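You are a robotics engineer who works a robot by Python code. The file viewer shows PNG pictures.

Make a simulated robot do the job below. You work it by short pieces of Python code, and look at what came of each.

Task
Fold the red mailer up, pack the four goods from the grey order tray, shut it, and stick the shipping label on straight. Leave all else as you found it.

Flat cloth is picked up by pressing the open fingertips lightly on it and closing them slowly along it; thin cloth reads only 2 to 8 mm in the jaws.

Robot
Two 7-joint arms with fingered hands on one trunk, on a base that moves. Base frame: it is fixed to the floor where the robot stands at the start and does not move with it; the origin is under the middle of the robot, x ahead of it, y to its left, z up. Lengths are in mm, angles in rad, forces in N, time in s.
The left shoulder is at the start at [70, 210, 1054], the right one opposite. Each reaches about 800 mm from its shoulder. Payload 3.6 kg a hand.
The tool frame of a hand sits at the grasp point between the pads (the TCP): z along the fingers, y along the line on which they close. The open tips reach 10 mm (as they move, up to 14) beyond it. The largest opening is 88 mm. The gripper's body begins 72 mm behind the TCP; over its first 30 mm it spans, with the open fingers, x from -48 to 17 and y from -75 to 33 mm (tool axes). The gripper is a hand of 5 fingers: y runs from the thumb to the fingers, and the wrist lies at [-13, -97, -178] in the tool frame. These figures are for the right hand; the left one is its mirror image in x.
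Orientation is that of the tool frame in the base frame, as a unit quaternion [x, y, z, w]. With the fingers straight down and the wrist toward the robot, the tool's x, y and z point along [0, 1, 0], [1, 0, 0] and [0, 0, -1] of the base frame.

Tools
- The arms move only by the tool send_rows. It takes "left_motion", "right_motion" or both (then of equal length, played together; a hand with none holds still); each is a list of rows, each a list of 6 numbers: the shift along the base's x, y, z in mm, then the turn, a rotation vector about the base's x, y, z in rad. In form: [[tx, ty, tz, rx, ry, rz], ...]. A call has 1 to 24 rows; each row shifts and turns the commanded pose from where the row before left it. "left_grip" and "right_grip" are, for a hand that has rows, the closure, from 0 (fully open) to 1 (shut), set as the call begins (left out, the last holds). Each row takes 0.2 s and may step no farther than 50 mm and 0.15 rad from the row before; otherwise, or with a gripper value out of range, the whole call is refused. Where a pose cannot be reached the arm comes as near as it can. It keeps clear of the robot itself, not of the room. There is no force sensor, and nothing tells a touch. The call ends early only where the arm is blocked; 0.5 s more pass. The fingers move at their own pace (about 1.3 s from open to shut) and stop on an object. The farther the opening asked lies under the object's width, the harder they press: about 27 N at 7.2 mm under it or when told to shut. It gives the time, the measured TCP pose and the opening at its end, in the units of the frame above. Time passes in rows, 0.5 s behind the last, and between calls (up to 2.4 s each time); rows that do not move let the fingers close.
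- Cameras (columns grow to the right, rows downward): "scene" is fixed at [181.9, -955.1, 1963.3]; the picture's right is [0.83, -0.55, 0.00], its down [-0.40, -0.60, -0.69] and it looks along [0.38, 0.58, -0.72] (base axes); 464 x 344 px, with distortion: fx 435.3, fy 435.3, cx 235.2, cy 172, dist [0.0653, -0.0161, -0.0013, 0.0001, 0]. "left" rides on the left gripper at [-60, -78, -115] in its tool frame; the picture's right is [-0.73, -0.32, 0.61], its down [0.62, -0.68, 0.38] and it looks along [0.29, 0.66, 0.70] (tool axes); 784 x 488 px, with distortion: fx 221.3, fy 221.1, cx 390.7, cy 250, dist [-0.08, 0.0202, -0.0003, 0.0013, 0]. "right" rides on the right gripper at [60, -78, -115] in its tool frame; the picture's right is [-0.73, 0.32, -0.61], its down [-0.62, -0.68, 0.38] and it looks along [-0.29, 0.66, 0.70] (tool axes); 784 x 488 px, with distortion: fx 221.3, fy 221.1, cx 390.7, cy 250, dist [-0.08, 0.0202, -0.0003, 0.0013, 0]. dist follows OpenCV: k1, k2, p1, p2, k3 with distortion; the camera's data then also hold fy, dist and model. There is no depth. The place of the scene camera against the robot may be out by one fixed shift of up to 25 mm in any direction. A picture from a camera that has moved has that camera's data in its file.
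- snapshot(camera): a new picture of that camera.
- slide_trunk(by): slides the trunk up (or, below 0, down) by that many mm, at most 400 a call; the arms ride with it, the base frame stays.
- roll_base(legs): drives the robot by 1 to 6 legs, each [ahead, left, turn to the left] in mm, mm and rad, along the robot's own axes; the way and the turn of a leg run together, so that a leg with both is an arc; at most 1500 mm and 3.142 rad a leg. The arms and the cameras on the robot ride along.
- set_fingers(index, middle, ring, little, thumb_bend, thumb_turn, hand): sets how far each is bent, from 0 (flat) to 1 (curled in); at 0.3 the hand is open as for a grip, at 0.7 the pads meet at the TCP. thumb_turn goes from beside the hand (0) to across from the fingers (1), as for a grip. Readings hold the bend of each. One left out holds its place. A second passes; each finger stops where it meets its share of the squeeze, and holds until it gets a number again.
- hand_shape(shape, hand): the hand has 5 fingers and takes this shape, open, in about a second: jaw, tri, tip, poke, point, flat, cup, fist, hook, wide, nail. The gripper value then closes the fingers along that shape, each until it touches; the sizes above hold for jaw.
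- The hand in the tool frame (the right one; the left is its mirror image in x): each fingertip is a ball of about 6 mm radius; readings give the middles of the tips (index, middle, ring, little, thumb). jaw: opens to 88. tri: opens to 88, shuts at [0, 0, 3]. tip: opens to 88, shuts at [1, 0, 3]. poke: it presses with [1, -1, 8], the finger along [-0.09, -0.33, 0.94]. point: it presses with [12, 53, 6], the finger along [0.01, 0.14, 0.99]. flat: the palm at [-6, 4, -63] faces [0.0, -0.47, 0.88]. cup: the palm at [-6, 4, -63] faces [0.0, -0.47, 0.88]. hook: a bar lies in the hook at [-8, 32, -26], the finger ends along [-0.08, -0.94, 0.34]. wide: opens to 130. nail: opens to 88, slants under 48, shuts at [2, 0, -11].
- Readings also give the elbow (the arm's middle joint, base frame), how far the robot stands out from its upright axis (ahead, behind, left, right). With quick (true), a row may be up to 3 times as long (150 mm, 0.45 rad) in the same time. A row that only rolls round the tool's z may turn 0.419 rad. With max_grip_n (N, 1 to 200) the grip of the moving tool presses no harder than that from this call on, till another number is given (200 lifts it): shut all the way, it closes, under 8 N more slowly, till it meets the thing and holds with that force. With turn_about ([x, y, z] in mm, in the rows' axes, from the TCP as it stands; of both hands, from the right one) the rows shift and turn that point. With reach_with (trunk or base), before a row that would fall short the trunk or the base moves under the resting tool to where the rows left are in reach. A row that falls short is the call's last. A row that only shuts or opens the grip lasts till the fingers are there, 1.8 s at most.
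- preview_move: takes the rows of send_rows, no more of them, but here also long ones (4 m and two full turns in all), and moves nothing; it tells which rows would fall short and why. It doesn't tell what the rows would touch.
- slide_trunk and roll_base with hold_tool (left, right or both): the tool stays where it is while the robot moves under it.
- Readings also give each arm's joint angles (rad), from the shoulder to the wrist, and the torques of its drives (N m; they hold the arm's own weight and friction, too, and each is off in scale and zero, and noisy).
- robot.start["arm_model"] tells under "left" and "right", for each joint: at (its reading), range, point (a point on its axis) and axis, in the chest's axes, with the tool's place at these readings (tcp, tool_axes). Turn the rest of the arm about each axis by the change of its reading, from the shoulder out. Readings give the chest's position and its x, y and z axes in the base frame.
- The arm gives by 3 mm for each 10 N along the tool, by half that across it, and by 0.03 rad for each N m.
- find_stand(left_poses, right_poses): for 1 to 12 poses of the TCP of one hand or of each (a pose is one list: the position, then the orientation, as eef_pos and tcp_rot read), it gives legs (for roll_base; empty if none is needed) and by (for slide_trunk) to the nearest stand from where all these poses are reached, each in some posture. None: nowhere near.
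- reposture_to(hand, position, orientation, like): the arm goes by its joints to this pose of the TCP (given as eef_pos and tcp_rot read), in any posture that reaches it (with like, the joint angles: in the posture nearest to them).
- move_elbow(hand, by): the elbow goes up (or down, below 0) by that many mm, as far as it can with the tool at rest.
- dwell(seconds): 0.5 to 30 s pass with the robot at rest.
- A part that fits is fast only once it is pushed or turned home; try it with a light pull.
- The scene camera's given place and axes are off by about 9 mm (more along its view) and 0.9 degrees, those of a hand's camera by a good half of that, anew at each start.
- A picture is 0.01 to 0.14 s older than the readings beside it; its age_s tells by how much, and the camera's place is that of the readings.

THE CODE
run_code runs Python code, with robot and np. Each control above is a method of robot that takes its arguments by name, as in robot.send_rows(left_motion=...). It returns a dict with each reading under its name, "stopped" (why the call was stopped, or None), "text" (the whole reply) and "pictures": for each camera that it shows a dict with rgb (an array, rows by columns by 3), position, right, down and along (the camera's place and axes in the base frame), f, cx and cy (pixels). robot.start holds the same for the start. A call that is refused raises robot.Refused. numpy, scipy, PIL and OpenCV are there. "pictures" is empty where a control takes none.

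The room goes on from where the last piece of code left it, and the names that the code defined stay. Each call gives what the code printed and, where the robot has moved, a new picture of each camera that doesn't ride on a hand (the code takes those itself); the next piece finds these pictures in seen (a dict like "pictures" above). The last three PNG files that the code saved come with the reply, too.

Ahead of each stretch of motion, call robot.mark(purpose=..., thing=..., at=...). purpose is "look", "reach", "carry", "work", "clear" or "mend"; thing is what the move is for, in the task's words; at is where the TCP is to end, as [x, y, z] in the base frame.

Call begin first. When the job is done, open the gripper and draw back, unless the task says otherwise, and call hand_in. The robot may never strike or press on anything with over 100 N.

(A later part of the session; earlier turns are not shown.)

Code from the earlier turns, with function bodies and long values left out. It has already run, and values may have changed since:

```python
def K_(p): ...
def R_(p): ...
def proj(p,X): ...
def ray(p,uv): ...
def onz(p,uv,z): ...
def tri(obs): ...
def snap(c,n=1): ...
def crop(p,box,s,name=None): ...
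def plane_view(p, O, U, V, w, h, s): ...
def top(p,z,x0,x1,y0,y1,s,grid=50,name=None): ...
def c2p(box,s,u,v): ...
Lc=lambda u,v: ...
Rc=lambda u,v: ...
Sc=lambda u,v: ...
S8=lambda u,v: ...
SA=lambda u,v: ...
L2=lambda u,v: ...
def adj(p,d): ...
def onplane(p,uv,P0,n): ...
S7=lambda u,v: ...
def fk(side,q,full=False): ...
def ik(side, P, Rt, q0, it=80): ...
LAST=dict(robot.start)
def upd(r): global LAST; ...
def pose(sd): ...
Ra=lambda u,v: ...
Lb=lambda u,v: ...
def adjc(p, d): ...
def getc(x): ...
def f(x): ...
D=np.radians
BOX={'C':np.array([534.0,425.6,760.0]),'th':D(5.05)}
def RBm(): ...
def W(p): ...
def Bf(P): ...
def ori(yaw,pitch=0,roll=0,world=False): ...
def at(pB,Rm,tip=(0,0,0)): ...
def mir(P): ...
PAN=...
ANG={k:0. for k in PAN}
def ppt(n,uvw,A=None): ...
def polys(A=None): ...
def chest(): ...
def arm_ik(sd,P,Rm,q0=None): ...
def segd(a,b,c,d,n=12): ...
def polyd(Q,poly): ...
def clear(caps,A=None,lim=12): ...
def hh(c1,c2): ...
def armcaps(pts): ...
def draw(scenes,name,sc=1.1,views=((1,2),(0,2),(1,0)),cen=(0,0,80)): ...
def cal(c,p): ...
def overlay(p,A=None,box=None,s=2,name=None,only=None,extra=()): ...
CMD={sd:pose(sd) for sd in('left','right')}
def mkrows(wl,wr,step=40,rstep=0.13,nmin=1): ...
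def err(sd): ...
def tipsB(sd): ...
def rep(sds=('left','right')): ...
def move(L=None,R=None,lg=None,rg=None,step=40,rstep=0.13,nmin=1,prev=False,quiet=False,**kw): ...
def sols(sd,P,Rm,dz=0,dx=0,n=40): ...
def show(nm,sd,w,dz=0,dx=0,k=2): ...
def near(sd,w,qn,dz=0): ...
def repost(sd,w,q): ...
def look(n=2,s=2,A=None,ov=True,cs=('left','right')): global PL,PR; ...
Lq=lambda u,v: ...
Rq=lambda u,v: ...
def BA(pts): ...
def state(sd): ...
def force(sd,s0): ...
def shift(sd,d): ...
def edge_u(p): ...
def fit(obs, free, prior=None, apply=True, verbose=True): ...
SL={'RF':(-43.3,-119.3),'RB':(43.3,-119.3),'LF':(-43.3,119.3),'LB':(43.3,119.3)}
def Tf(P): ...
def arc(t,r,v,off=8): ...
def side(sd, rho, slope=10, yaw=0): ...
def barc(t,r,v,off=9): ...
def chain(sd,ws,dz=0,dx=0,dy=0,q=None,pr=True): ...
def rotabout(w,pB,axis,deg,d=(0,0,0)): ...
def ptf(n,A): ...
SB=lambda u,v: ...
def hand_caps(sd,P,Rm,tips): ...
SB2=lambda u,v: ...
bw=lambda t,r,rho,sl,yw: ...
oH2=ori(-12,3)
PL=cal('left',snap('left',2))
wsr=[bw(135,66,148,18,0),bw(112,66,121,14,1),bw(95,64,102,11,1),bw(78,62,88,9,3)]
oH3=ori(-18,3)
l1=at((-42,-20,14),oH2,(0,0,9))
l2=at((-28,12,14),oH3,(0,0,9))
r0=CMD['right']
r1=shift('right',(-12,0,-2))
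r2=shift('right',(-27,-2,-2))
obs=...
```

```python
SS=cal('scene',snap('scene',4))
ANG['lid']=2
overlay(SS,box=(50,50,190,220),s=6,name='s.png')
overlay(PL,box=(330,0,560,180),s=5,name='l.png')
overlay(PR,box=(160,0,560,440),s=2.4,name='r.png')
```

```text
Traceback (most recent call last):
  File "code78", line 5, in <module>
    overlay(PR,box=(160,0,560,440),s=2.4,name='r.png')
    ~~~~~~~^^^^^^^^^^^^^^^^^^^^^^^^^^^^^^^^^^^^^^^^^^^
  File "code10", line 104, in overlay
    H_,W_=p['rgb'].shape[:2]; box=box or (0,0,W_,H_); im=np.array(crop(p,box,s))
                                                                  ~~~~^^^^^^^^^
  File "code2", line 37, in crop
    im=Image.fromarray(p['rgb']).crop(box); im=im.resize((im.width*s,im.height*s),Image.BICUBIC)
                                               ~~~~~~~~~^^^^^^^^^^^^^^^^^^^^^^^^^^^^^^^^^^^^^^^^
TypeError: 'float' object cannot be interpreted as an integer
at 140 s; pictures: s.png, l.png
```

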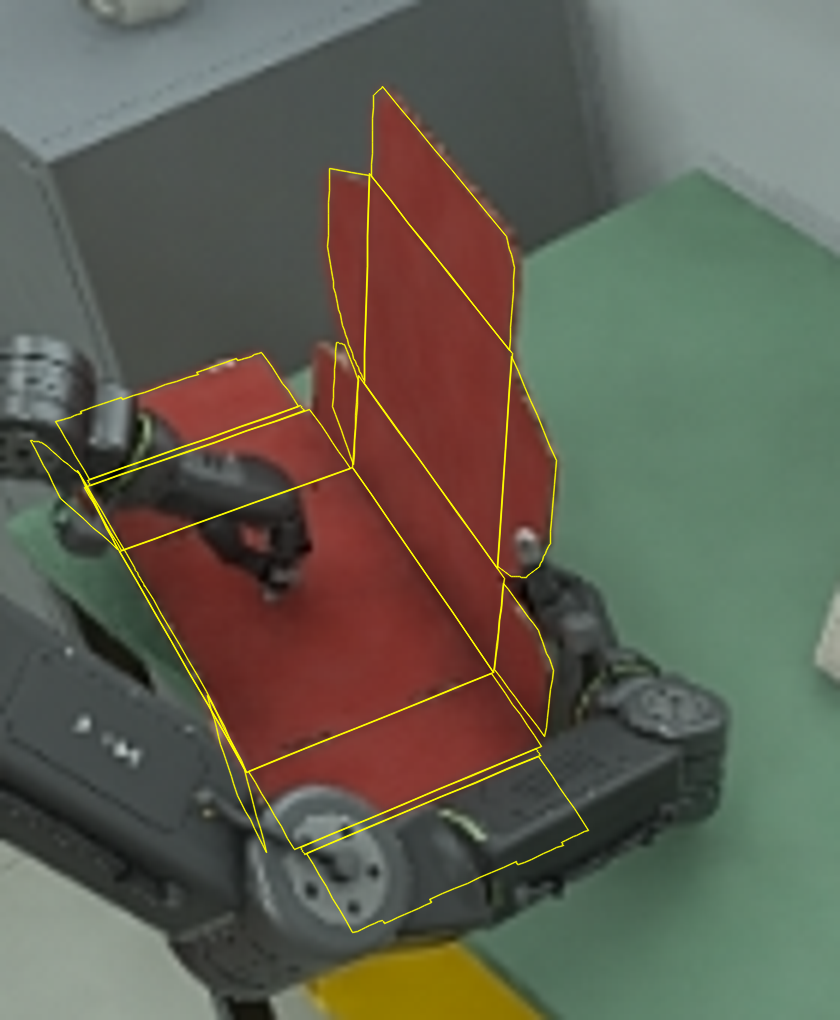

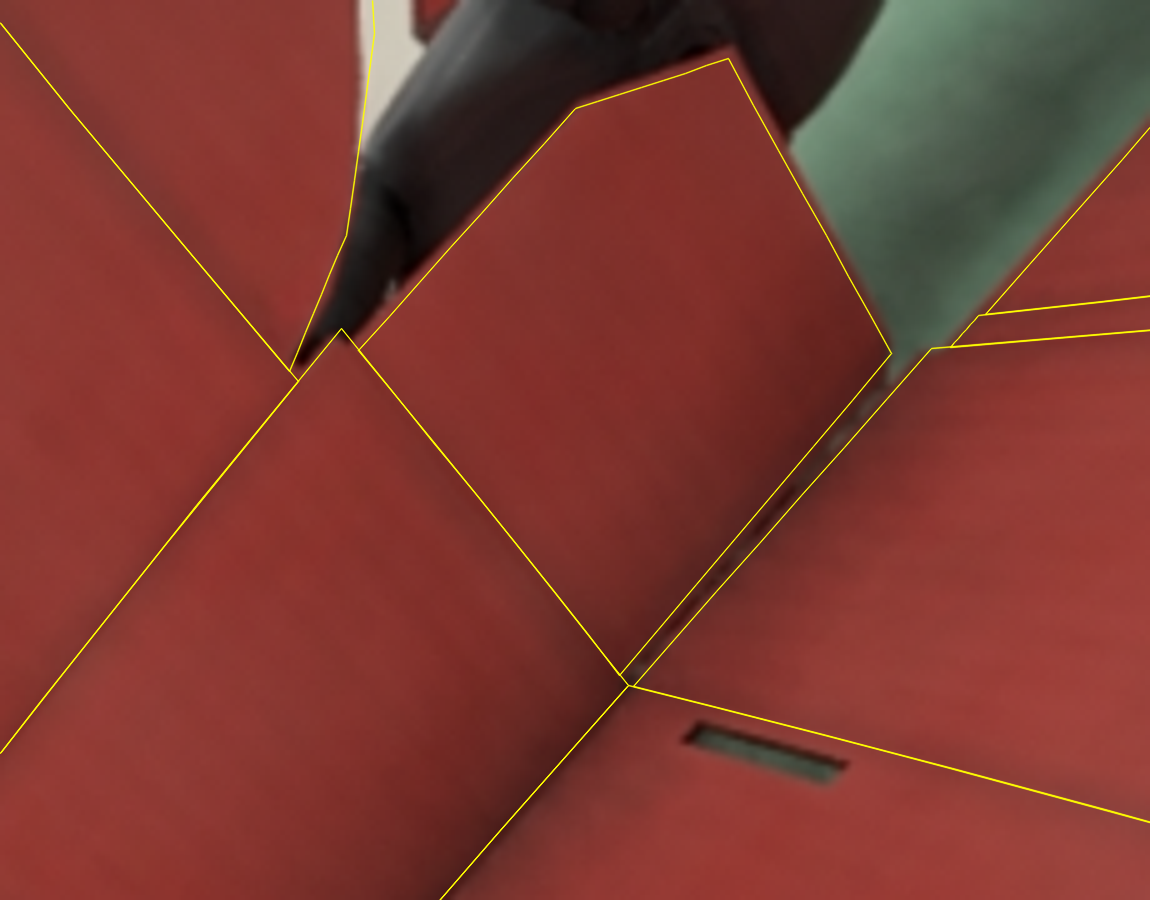

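```python
ANG.update(back=75,lid=1,eBL=2,eBR=-1,front=85.3)
tr=np.array(LAST['right_fingertips']); tl=np.array(LAST['left_fingertips'])
TM=np.array([-8.9,41.5,3.4])
def earpt(fb,phi,r,w,wall,sg=-1):
    # fingertip centre on the outer face of an ear; fb=+1 back, -1 front; sg=-1 right, +1 left
    hu=fb*(83.5+w/np.tan(D(wall))); p=D(phi)
    return np.array([hu+fb*(-r*np.sin(p)+9*np.cos(p)), sg*(122.5+r*np.cos(p)+9*np.sin(p)), w])
def contact_angle(caps,n,A,lo=-20,hi=175):
    for a in range(hi,lo,-2):
        pl=W(ppt(n,[tuple(q)+(-1.5,) for q in PAN[n][3]],dict(A,**{n:a})))
        for nm,p,q,r in caps:
            if polyd(p+(q-p)*np.linspace(0,1,7)[:,None],pl)-r<1.5: return a,nm
    return None
eb=[(0,55,44,76,85,9,3),(30,55,44,80,86,9,5),(60,55,44,79,88,9,10),(90,55,44,75,90,9,18),(120,55,44,72,90,9,26),(140,56,44,70,90,9,31),(156,57,44,68,90,9,35)]
wsE=[at(earpt(1,p,r,w,wl),side('right',rho,sl,yw),TM) for p,r,w,wl,rho,sl,yw in eb]
ef=[(-10,55,42,85,90,9,45),(20,55,42,90,90,9,40),(55,55,42,90,90,9,30),(90,55,42,85,90,9,18),(120,55,42,80,90,9,8),(140,56,42,78,90,9,2),(156,57,42,76,90,9,0)]
wsF=[at(earpt(-1,p,r,w,wl),side('right',rho,sl,yw),TM) for p,r,w,wl,rho,sl,yw in ef]
mid=[at((20,-150,44),side('right',90,9,35),TM),at((-55,-215,44),side('right',90,9,40),TM),at((-108,-222,43),side('right',90,9,45),TM),at((-122,-192,42),side('right',90,9,45),TM)]
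chain('right',wsE+mid+wsF)
oH3=ori(-12,3); wH=at((-8,14,-9),oH3,(0,0,9)); cl=hand_caps('left',wH[0],wH[1],tl); chain('left',[wH]); print(Bf(pose('left')[0]))
for e,w in zip(eb,wsE):
    c=hand_caps('right',*w,tr); A=dict(ANG,back=e[3]); ca=contact_angle(c,'eBR',A); A['eBR']=ca[0]+4
    print(e[0],ca,clear(c,A,5),hh(cl,c)[0])
for w in mid: print(clear(hand_caps('right',*w,tr),dict(ANG,eBR=90),12))
for e,w in zip(ef,wsF):
    c=hand_caps('right',*w,tr); A=dict(ANG,front=e[3],eBR=85); ca=contact_angle(c,'eFR',A); A['eFR']=ca[0]+4
    print(e[0],ca,clear(c,A,5),hh(cl,c)[0])
```

```text
[ 0.23  0.7  -0.55  1.21  2.38 -1.11 -0.28] err 0.0 0.0 mg 0.3 elb [-171. -658.] 971.0 wr [  90. -638.] 839.0
[ 0.08  0.75 -0.51  1.38  2.39 -1.   -0.3 ] err 0.0 0.0 mg 0.41 elb [-206. -670.] 971.0 wr [  51. -626.] 839.0
[-0.05  0.75 -0.47  1.55  2.39 -0.82 -0.34] err 0.1 0.0 mg 0.48 elb [-238. -670.] 968.0 wr [  15. -598.] 839.0
[-0.15  0.69 -0.46  1.69  2.35 -0.59 -0.37] err 0.1 0.0 mg 0.51 elb [-263. -658.] 958.0 wr [ -16. -556.] 839.0
[-0.18  0.61 -0.49  1.75  2.3  -0.38 -0.36] err 0.0 0.0 mg 0.57 elb [-272. -637.] 944.0 wr [ -30. -511.] 839.0
[-0.16  0.56 -0.53  1.76  2.26 -0.25 -0.36] err 0.0 0.0 mg 0.6 elb [-270. -621.] 934.0 wr [ -30. -483.] 839.0
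[-0.14  0.51 -0.55  1.75  2.24 -0.17 -0.35] err 0.0 0.0 mg 0.62 elb [-265. -607.] 927.0 wr [ -26. -464.] 839.0
[-0.45  0.55 -0.28  1.87  2.3  -0.35 -0.46] err 0.0 0.0 mg 0.56 elb [-343. -624.] 952.0 wr [ -91. -527.] 839.0
[-0.83  0.42 -0.01  1.97  2.39 -0.53 -0.66] err 0.0 0.0 mg 0.33 elb [-437. -596.] 992.0 wr [-191. -558.] 839.0
[-1.    0.25  0.04  2.    2.41 -0.61 -0.81] err 0.0 0.0 mg 0.15 elb [-485. -549.] 1019.0 wr [-255. -537.] 838.0
[-1.01  0.2  -0.02  2.02  2.37 -0.58 -0.86] err 0.0 0.0 mg 0.14 elb [-490. -530.] 1019.0 wr [-262. -505.] 837.0
[-0.95  0.21 -0.07  2.02  2.34 -0.51 -0.83] err 0.0 0.0 mg 0.2 elb [-479. -532.] 1005.0 wr [-243. -492.] 837.0
[-0.83  0.36 -0.1   2.    2.33 -0.47 -0.7 ] err 0.1 0.0 mg 0.32 elb [-444. -575.] 988.0 wr [-200. -517.] 837.0
[-0.64  0.54 -0.2   1.93  2.31 -0.49 -0.55] err 0.0 0.0 mg 0.52 elb [-386. -625.] 973.0 wr [-142. -538.] 837.0
[-0.41  0.66 -0.36  1.85  2.28 -0.57 -0.43] err 0.0 0.0 mg 0.59 elb [-325. -651.] 964.0 wr [ -86. -540.] 837.0
[-0.24  0.69 -0.5   1.79  2.23 -0.66 -0.35] err 0.1 0.0 mg 0.63 elb [-285. -656.] 959.0 wr [ -51. -528.] 837.0
[-0.15  0.69 -0.58  1.76  2.19 -0.72 -0.32] err 0.0 0.0 mg 0.67 elb [-265. -654.] 955.0 wr [ -36. -516.] 837.0
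[-0.14  0.68 -0.61  1.77  2.17 -0.71 -0.31] err 0.0 0.0 mg 0.7 elb [-263. -651.] 953.0 wr [ -38. -504.] 837.0
[ 0.02  0.37 -0.68  1.98  0.06 -1.09  0.37] err 0.0 0.0 mg 0.32 elb [-221.   42.] 912.0 wr [  -5. -154.] 936.0
[-7.463  3.919 21.7  ]
0 (5, 't0') {} 188
30 (35, 't0') {} 172
60 (63, 't0') {} 149
90 (91, 't0') {} 121
120 (119, 't0') {('t2', 'eBR'): 5} 95
140 (143, 't2') {('t2', 'eBR'): 5} 83
156 (165, 't3') {('t3', 'eBR'): 4} 81
{('t3', 'outR'): 12}
{('t3', 'inR'): 12}
{}
{}
-10 (-7, 't0') {} 128
20 (19, 't0') {} 133
55 (55, 't0') {} 127
90 (91, 't0') {} 108
120 (121, 't0') {} 84
140 (141, 't0') {} 66
156 (155, 't0') {} 53
at 140 s; pictures: none, as the robot has not moved
```

```python
robot.mark(purpose='work',thing='red mailer back right ear',at=wsE[-1][0].round().tolist())
pre=at(earpt(1,-8,55,44,75),side('right',84,9,3),TM)
move(L=[at((-8,14,8),oH3,(0,0,9)),wH],R=[(0.5*(CMD['right'][0]+pre[0])+RBm()@[3,0,0],pre[1]),pre],step=25,quiet=True)
move(R=wsE,step=18,rstep=0.12)
A=dict(ANG,eBR=155,back=70)
look(A=A); print(tipsB('right'))
```

```text
right B [ 30.9 -77.9  57.8] err [ 1.4 -0.5  0.7] [ 0.3 -0.  -0.1] open 122.2 q [-0.138, 0.504, -0.546, 1.744, 2.25, -0.173, -0.356]
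[[  69.3  -71.5   62.2]
 [  71.   -75.2   43.6]
 [  72.7  -79.4   31.3]
 [  75.2  -97.1   18.4]
 [   2.6 -142.2  158.2]]
at 145 s; pictures: scene, l.png, r.png
```

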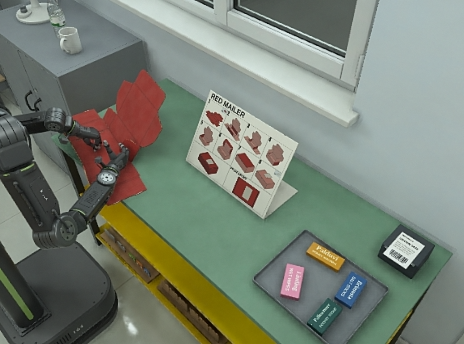

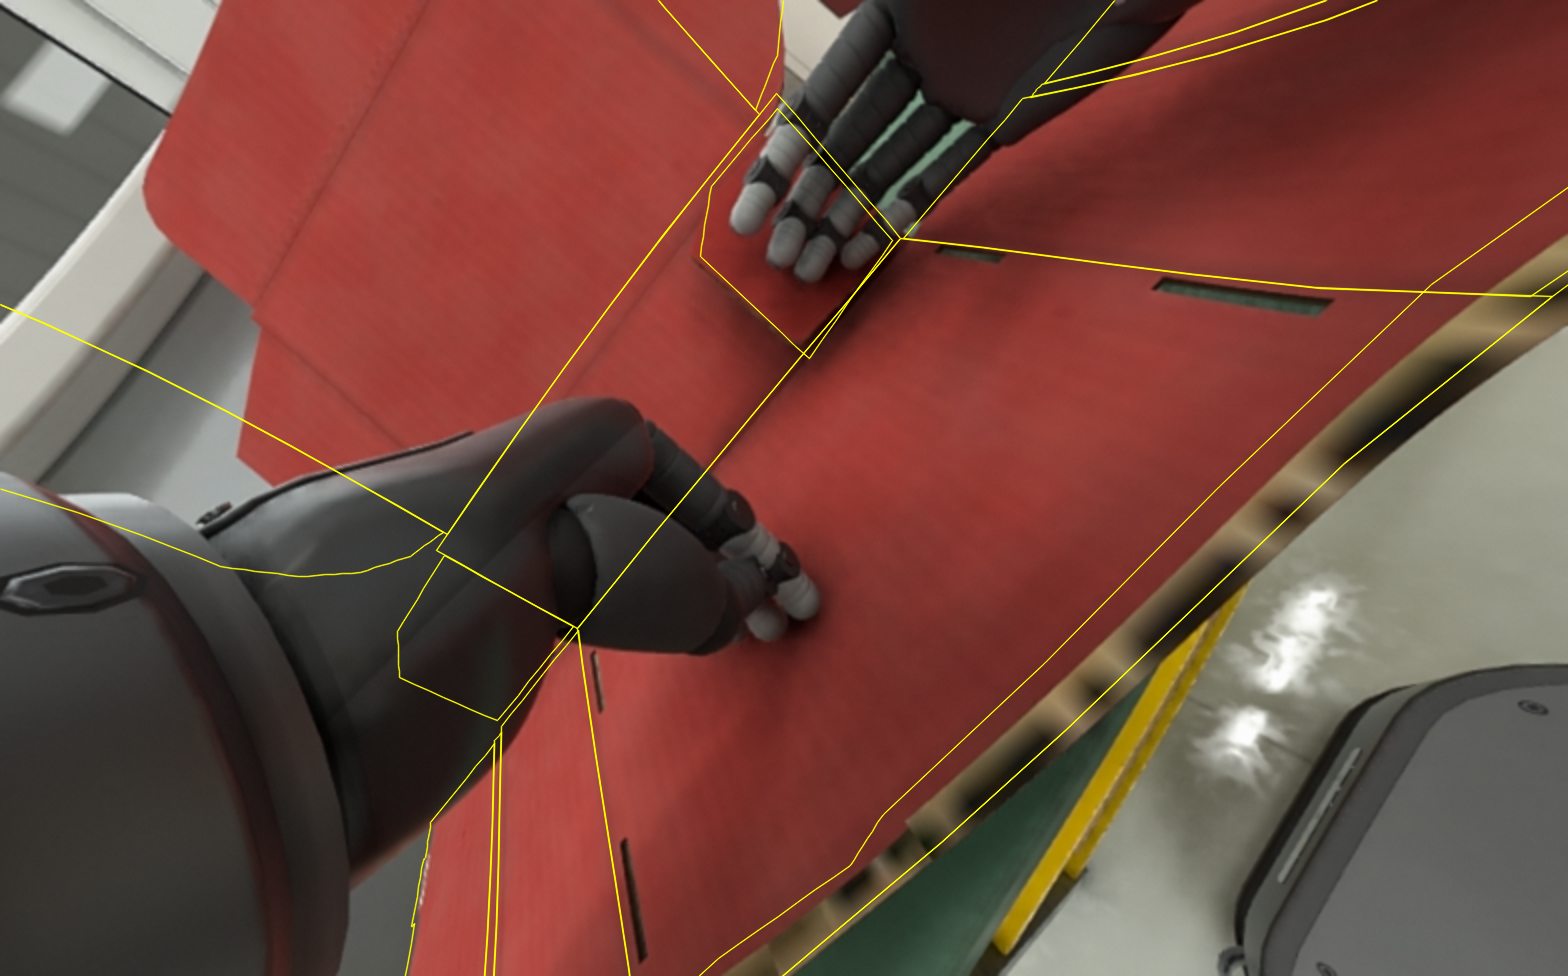

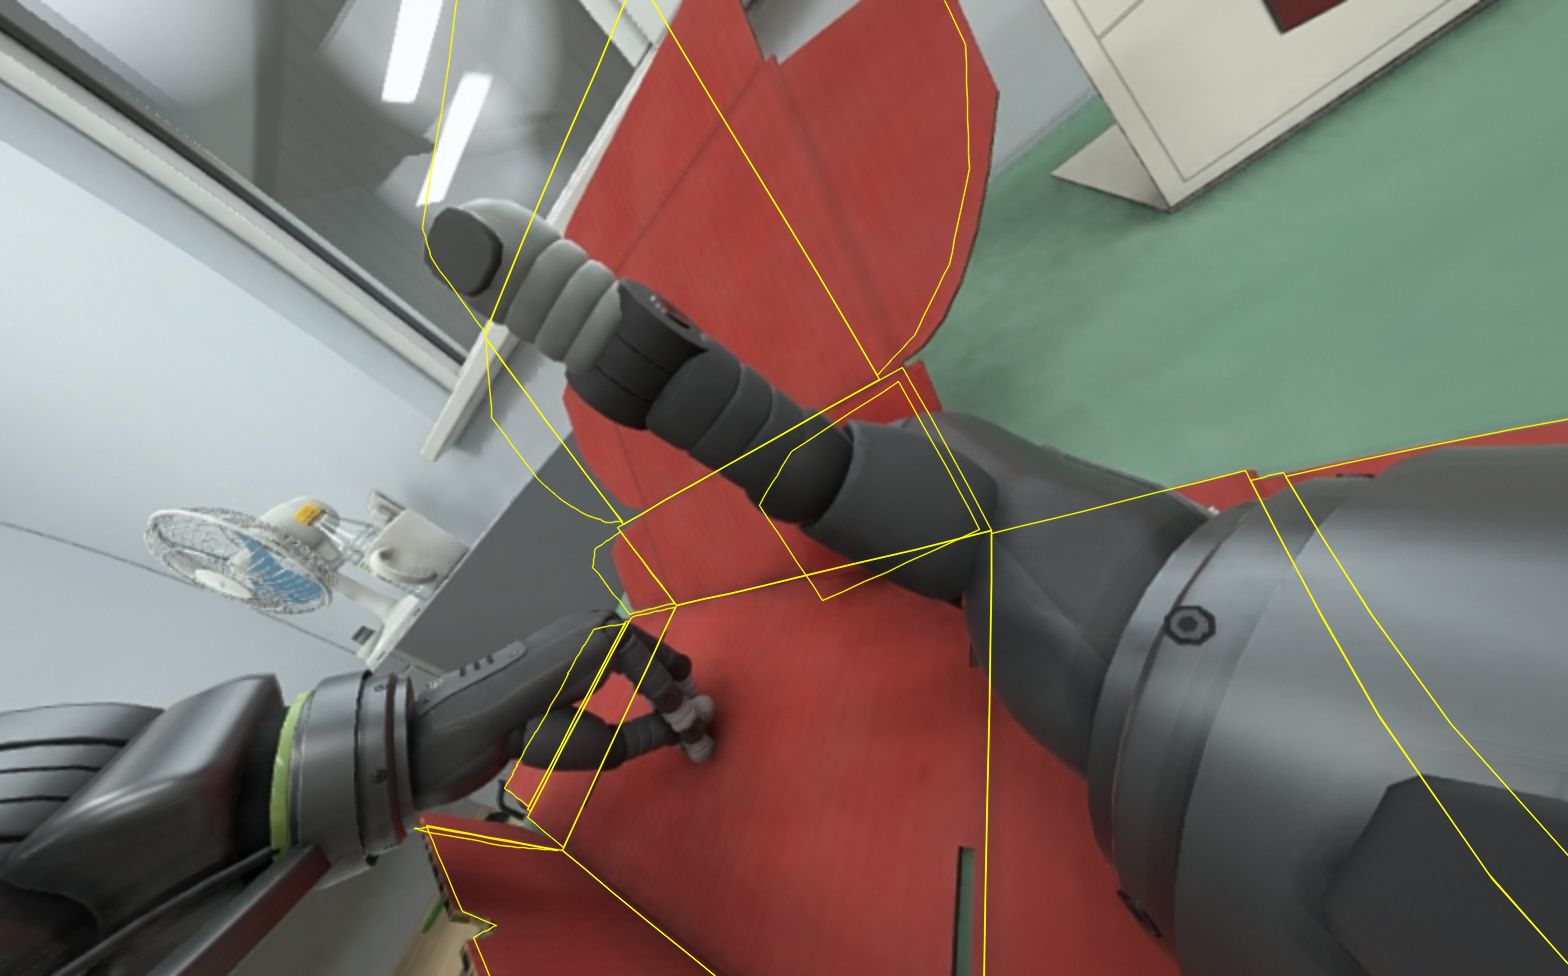

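```python
ANG.update(back=58,eBR=150,lid=0)
obs=[(PL,L2(970,254),'base',SL['RB']),(PL,L2(1243,297),'base',SL['RF']),(PL,L2(597,682),'base',SL['LB']),(PL,L2(633,900),'base',SL['LF']),
(PL,L2(252,318),'lid',(321,114)),(PL,L2(237,456),'duL',(288,183)),(PR,L2(775,57),'lid',(321,-114)),(PR,L2(998,93),'duR',(288,-183)),(PR,L2(921,361),'back',(160,-124.5)),
(PL,L2(697,260),'eBR',(141,-200,-3)),(PL,L2(796,346),'eBR',(87,-200,-3))]
fit(obs,['x','y','th','back','lid','eBR'])
overlay(PL,name='l.png')
```

```text
{'x': 418.4, 'y': 441.0, 'th': -1.2, 'back': 56.8, 'lid': -8.1, 'eBR': 163.0} res [ 0.8  1.7  1.3  2.4  1.   1.4  1.5 78.3  1.2  2.3  2.8]
at 145 s; pictures: l.png
```

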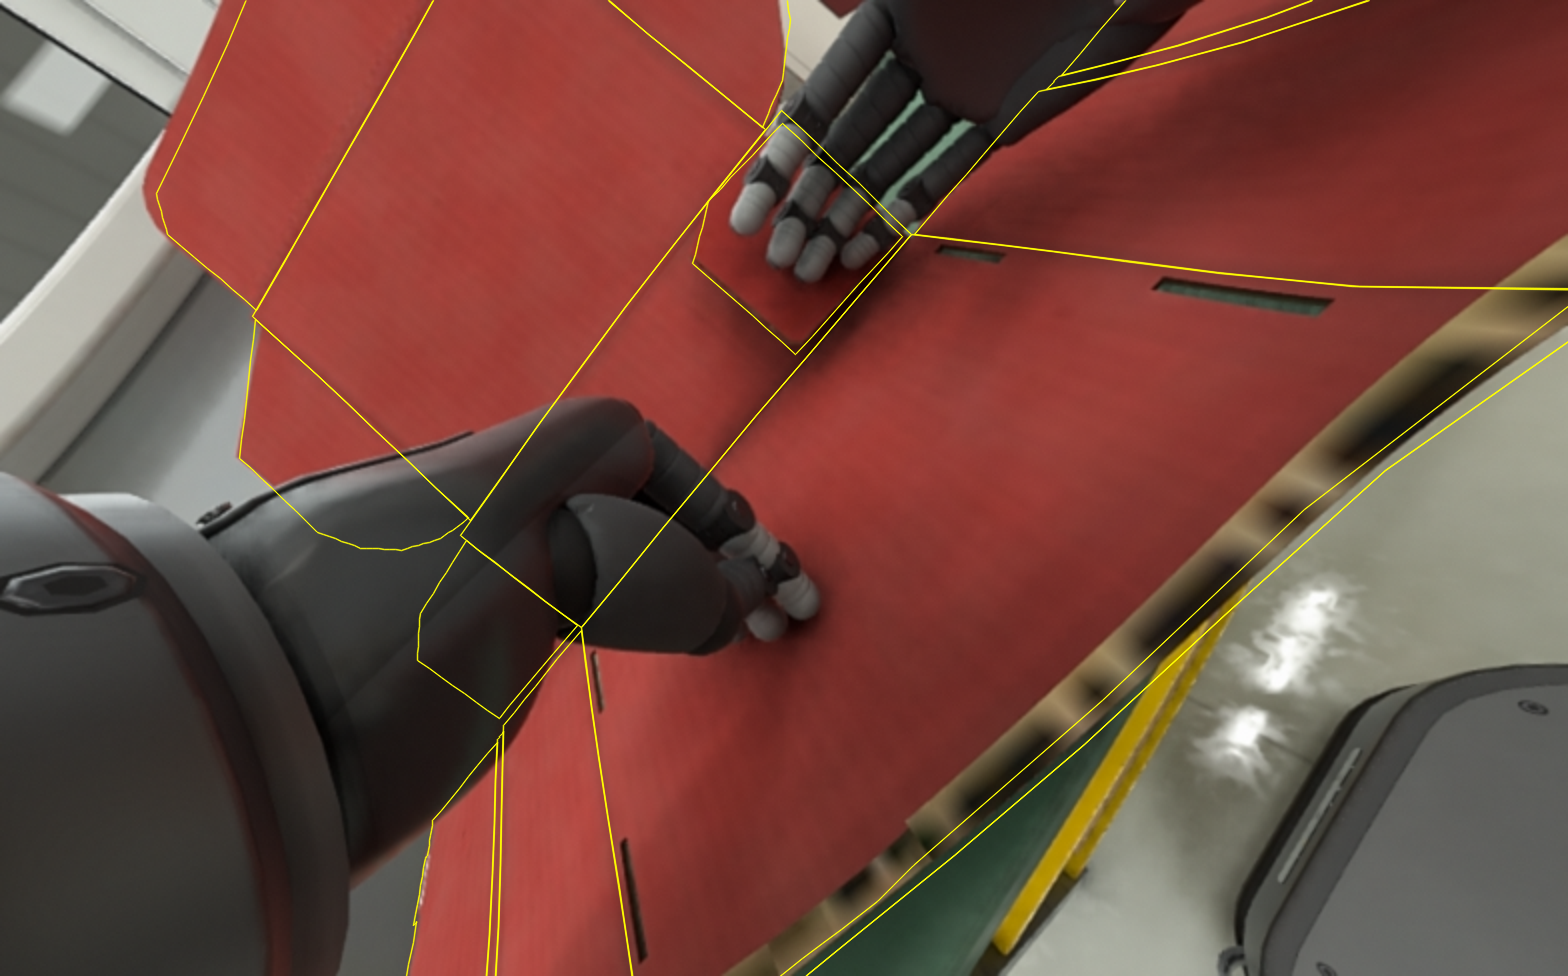

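```python
mid=[at((35,-105,44),side('right',90,9,32),TM),at((10,-155,44),side('right',90,9,30),TM),at((-55,-217,44),side('right',90,9,30),TM),at((-108,-222,43),side('right',90,9,32),TM),at((-128,-195,42),side('right',90,9,33),TM)]
robot.mark(purpose='reach',thing='red mailer front right ear',at=mid[-1][0].round().tolist())
move(R=mid,step=35,rstep=0.12)
ANG.update(back=73,eBR=92,lid=-2)
look(); print(tipsB('right'))
```

```text
right B [-169.1 -200.6   55.5] err [-0.8 -0.8  0.4] [-0.  -0.1 -0.1] open 122.2 q [-0.981, 0.417, -0.056, 1.998, 2.424, -0.63, -0.831]
[[-130.9 -192.8   59.9]
 [-129.1 -196.6   41.3]
 [-127.2 -200.7   29.1]
 [-123.3 -218.7   16.2]
 [-195.1 -265.4  156.2]]
at 148 s; pictures: scene, l.png, r.png
```

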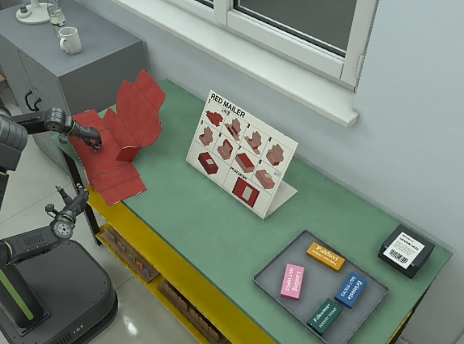

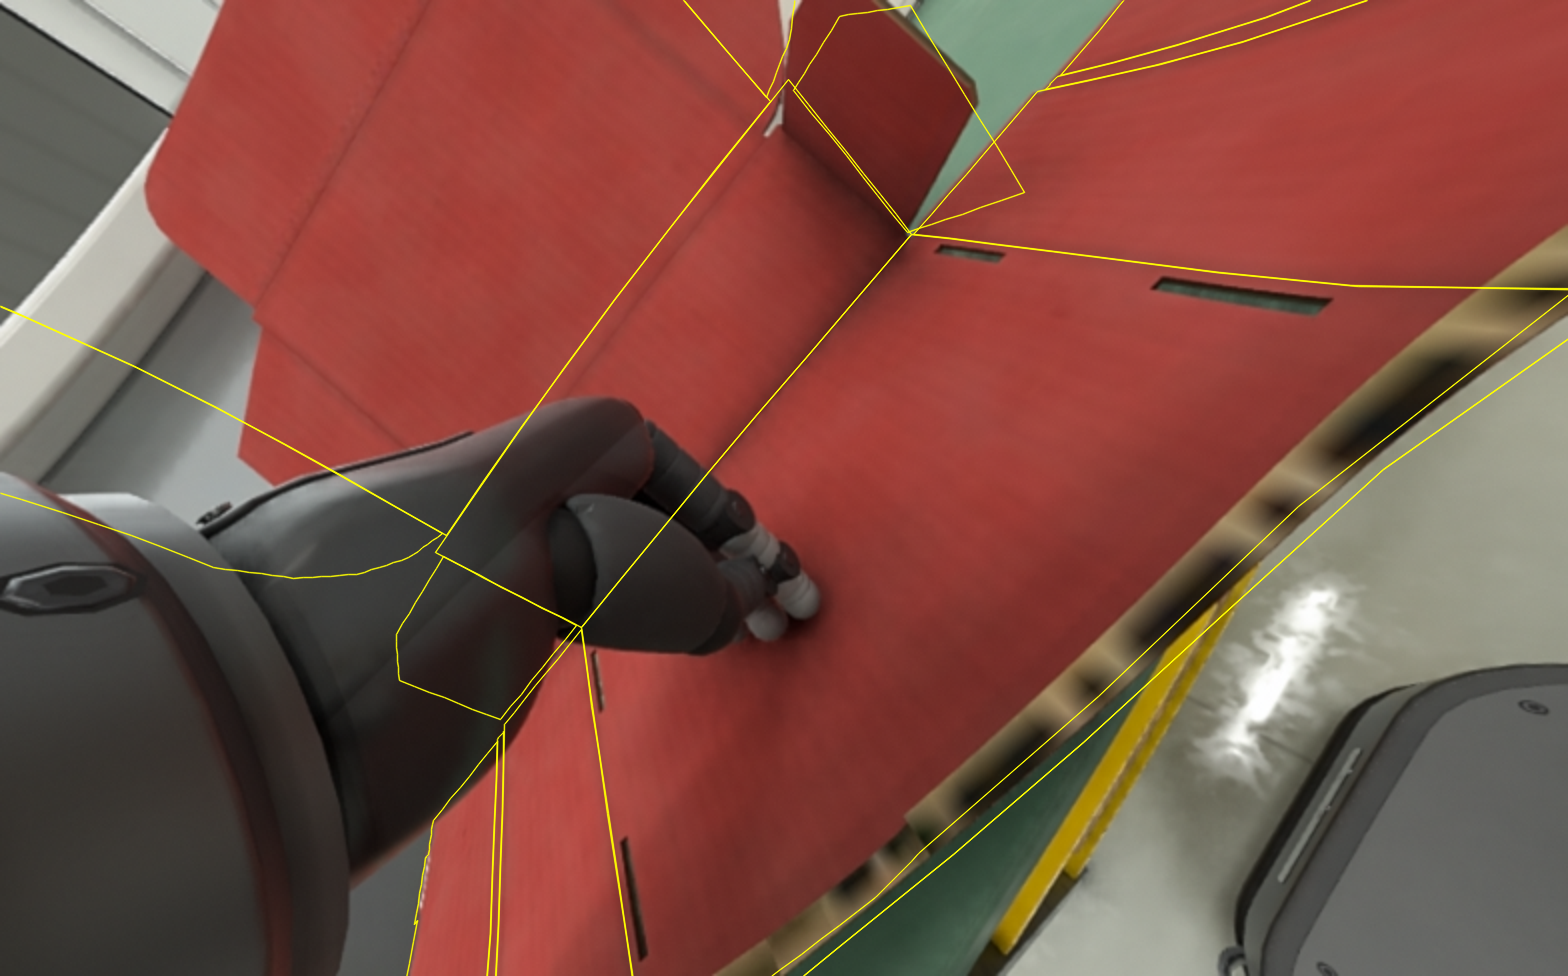

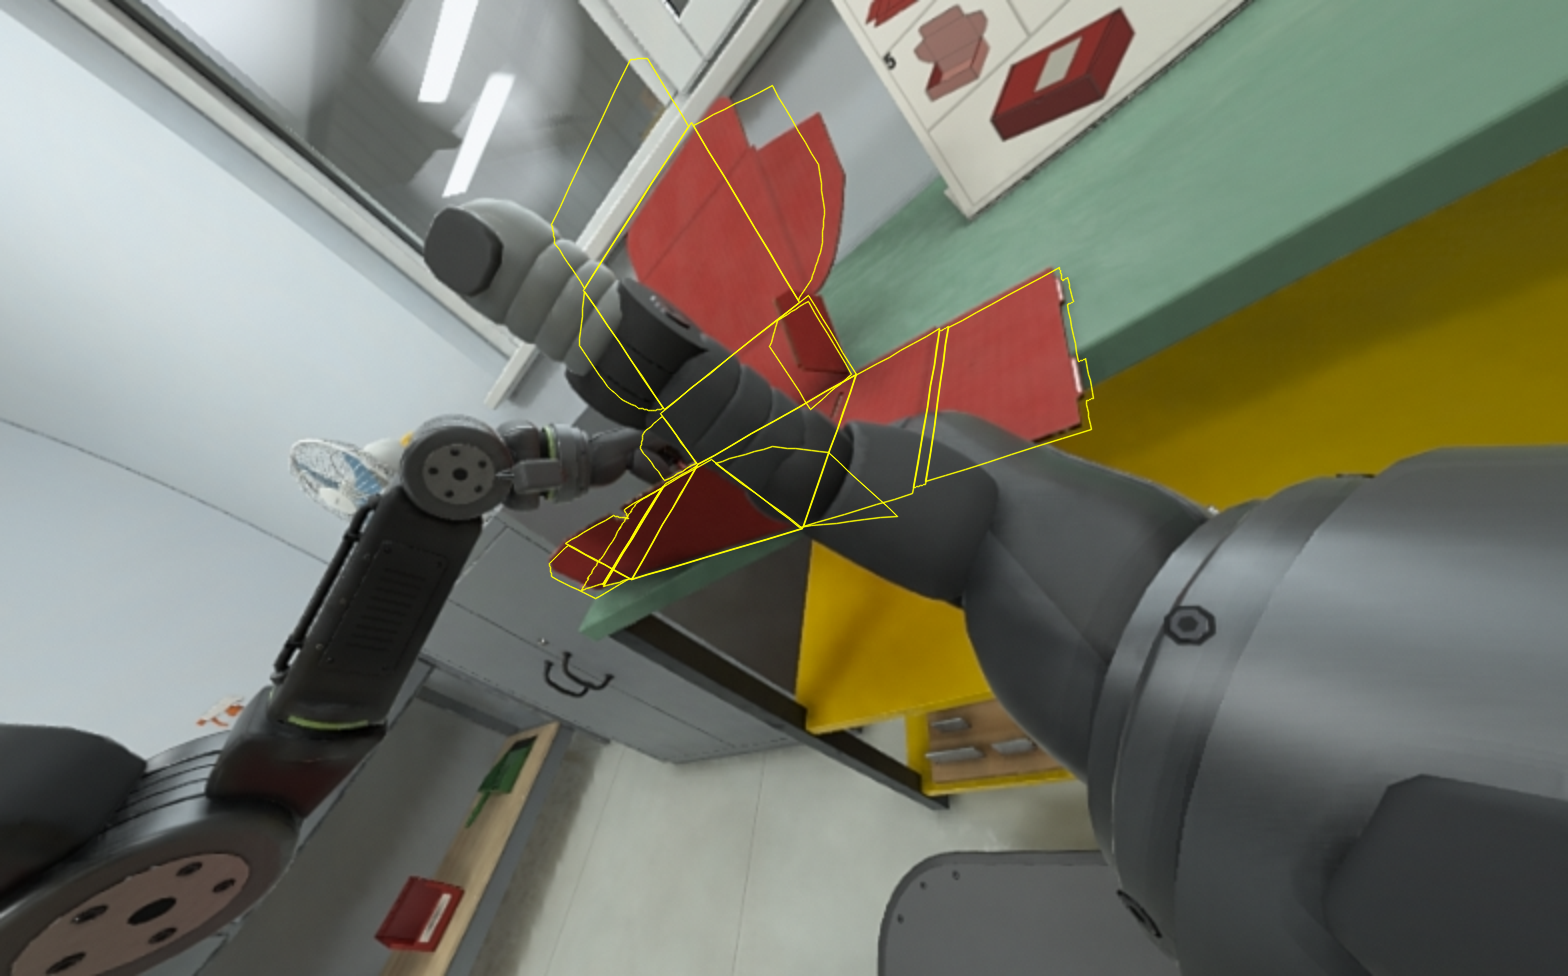

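```python
ANG.update(back=56,eBR=75,lid=-8)
obs=[(PL,L2(970,254),'base',SL['RB']),(PL,L2(1243,297),'base',SL['RF']),(PL,L2(597,682),'base',SL['LB']),(PL,L2(633,900),'base',SL['LF']),
(PL,L2(253,319),'lid',(321,114)),(PL,L2(238,456),'duL',(288,183)),(PR,L2(755,148),'lid',(321,-114)),(PR,L2(820,114),'duR',(288,-183)),
(PL,L2(783,128),'back',(158,-122.5)),(PL,L2(976,103),'eBR',(87,-200,0)),(PR,L2(804,370),'eBR',(87,-200,-1.5))]
fit(obs,['x','y','th','back','lid','eBR'])
overlay(PL,name='l.png'); overlay(PR,box=(270,20,570,320),s=4,name='r.png')
SS=cal('scene',snap('scene',4)); overlay(SS,box=(50,50,190,220),s=6,name='s.png')
```

```text
{'x': 418.1, 'y': 441.4, 'th': -1.3, 'back': 53.0, 'lid': -2.3, 'eBR': 87.5} res [0.5 1.5 1.4 2.6 1.8 1.7 2.3 2.3 1.8 0.5 1.8]
at 148 s; pictures: l.png, r.png, s.png
```

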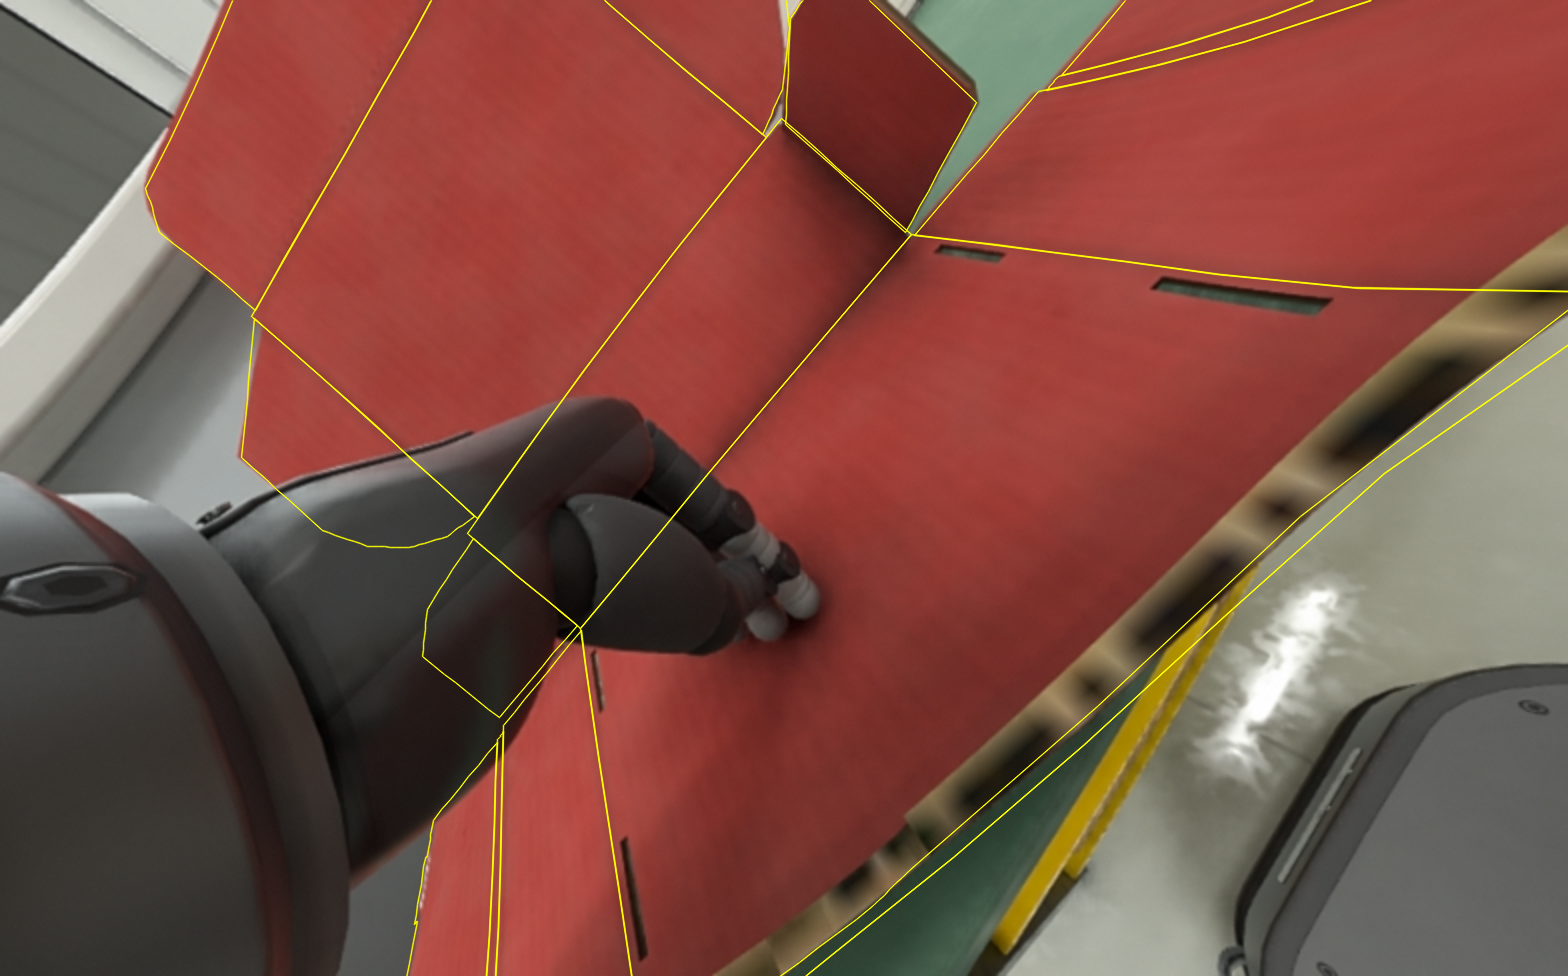

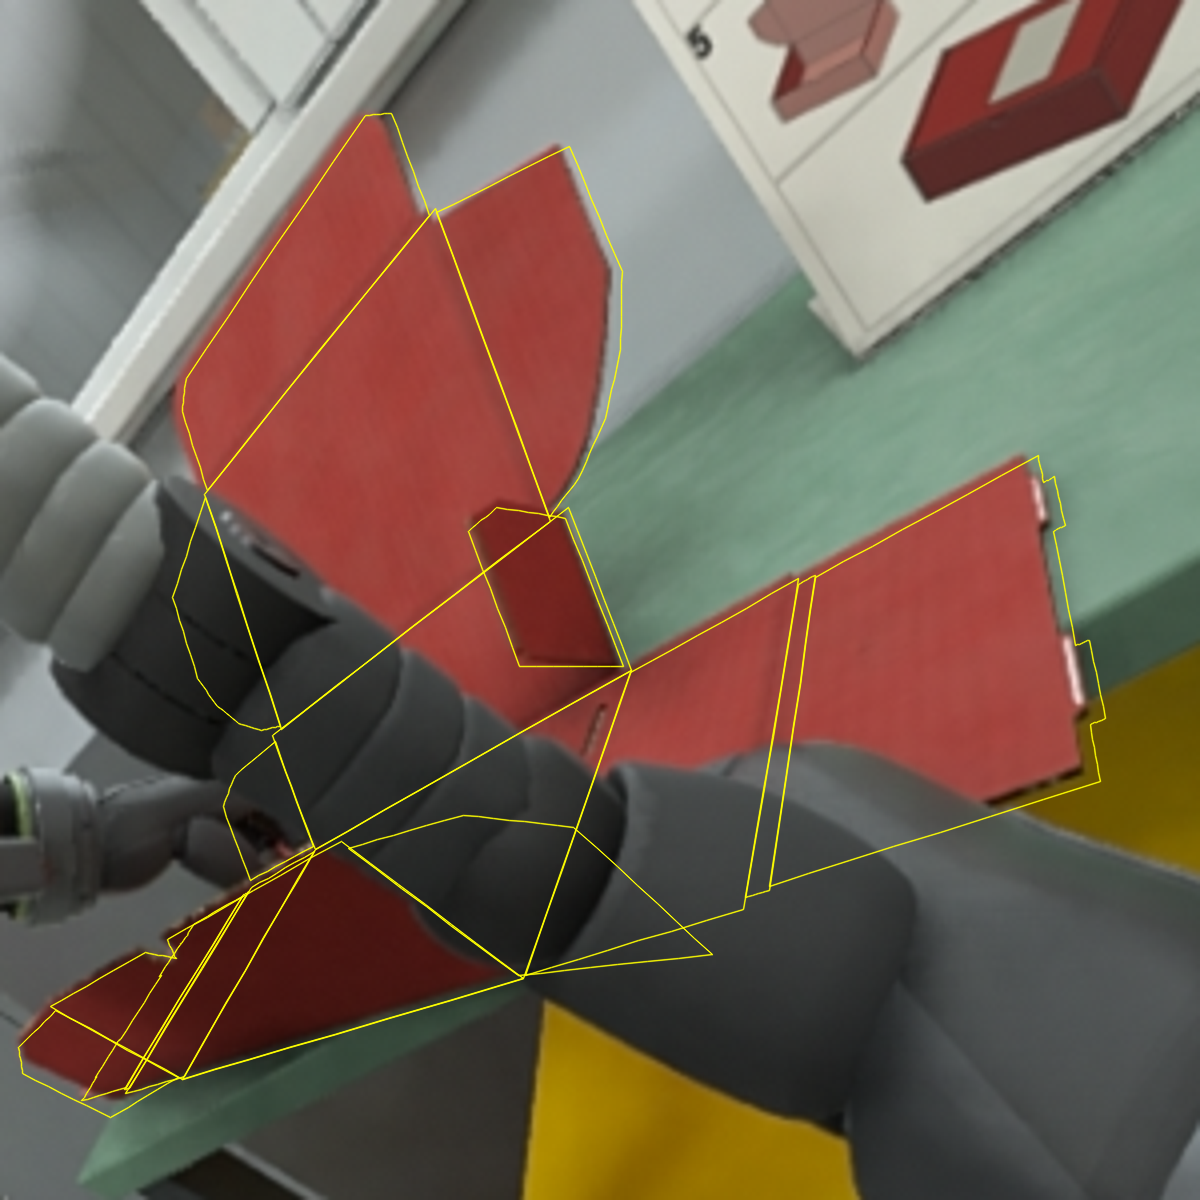

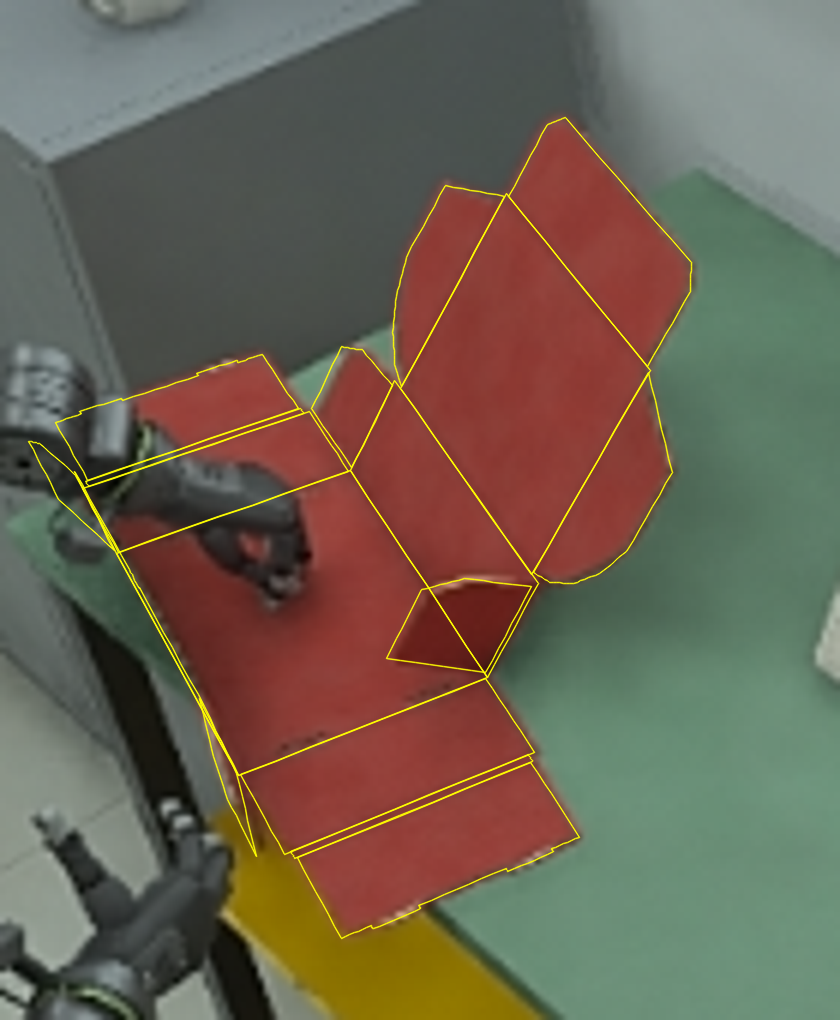

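```python
ef=[(-10,55,40,85,90,11,33),(20,55,40,88,90,11,31),(55,55,40,88,88,12,26),(90,55,39,85,85,14,17),(120,56,38,80,80,16,8),(140,57,37,76,77,17,2),(155,58,37,73,75,18,0)]
wsF=[at(earpt(-1,p,r,w,wl),side('right',rho,sl,yw),TM) for p,r,w,wl,rho,sl,yw in ef]
chain('right',wsF)
cl=hand_caps('left',*pose('left'),tl)
ok=True
for e,w in zip(ef,wsF):
    c=hand_caps('right',*w,tr); A=dict(ANG,front=e[3]); ca=contact_angle(c,'eFR',A); A['eFR']=ca[0]+4
    print(e[0],ca,clear(c,A,8),hh(cl,c)[0],Bf(w[0]+tr[:4]@w[1].T).round()[:,2])
```

```text
[-0.89  0.46 -0.14  2.02  2.37 -0.49 -0.75] err 0.0 0.0 mg 0.26 elb [-449. -604.] 1008.0 wr [-220. -525.] 843.0
[-0.79  0.54 -0.16  1.99  2.37 -0.47 -0.66] err 0.0 0.0 mg 0.36 elb [-419. -626.] 997.0 wr [-185. -540.] 843.0
[-0.61  0.67 -0.28  1.96  2.36 -0.42 -0.51] err 0.1 0.0 mg 0.5 elb [-370. -655.] 987.0 wr [-138. -544.] 847.0
[-0.36  0.8  -0.5   1.92  2.32 -0.4  -0.31] err 0.0 0.0 mg 0.55 elb [-306. -682.] 986.0 wr [ -89. -537.] 854.0
[-0.12  0.86 -0.73  1.89  2.26 -0.42 -0.11] err 0.0 0.0 mg 0.61 elb [-256. -692.] 989.0 wr [ -56. -521.] 861.0
[ 0.01  0.87 -0.86  1.87  2.2  -0.45  0.01] err 0.0 0.0 mg 0.64 elb [-231. -691.] 989.0 wr [ -41. -507.] 864.0
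[ 0.06  0.87 -0.94  1.9   2.15 -0.41  0.1 ] err 0.0 0.0 mg 0.62 elb [-221. -692.] 991.0 wr [ -44. -494.] 868.0
-10 (-3, 't0') {('f0', 'eFR'): 6, ('t0', 'eFR'): 7, ('f1', 'eFR'): 7, ('t1', 'eFR'): 6} 132 [57. 39. 27. 14.]
20 (19, 't0') {('t0', 'eFR'): 6, ('t1', 'eFR'): 7, ('t2', 'eFR'): 7} 135 [57. 39. 27. 14.]
55 (57, 't0') {('t0', 'eFR'): 6} 128 [57. 39. 27. 14.]
90 (93, 't0') {('t0', 'eFR'): 6, ('t3', 'outR'): 7} 110 [57. 38. 26. 13.]
120 (121, 't0') {('t3', 'base'): 6, ('t0', 'eFR'): 6, ('t3', 'outR'): 6} 88 [55. 37. 25. 12.]
140 (139, 't0') {('t3', 'base'): 4, ('t0', 'eFR'): 7, ('t1', 'eFR'): 6, ('t2', 'eFR'): 6, ('t3', 'outR'): 8, ('t3', 'table'): 7} 72 [54. 36. 24. 10.]
155 (157, 't2') {('t3', 'base'): 5, ('t1', 'eFR'): 8, ('t2', 'eFR'): 6, ('t3', 'table'): 8} 60 [54. 36. 24. 11.]
at 148 s; pictures: none, as the robot has not moved
```

```python
robot.mark(purpose='work',thing='red mailer front right ear',at=wsF[-1][0].round().tolist())
move(R=wsF,step=20,rstep=0.12)
look(A=dict(ANG,eFR=150,front=72)); print(tipsB('right'))
```

```text
right B [-90.5 -94.5  62. ] err [-0.5  0.4  0.6] [ 0.1 -0.1 -0.1] open 122.1 q [0.037, 0.864, -0.904, 1.902, 2.114, -0.428, 0.127]
[[ -61.4  -69.2   55. ]
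 [ -62.9  -73.8   37.6]
 [ -62.4  -78.8   24.4]
 [ -53.6  -94.5   10.9]
 [ -54.5 -148.5  166. ]]
at 151 s; pictures: scene, l.png, r.png
```

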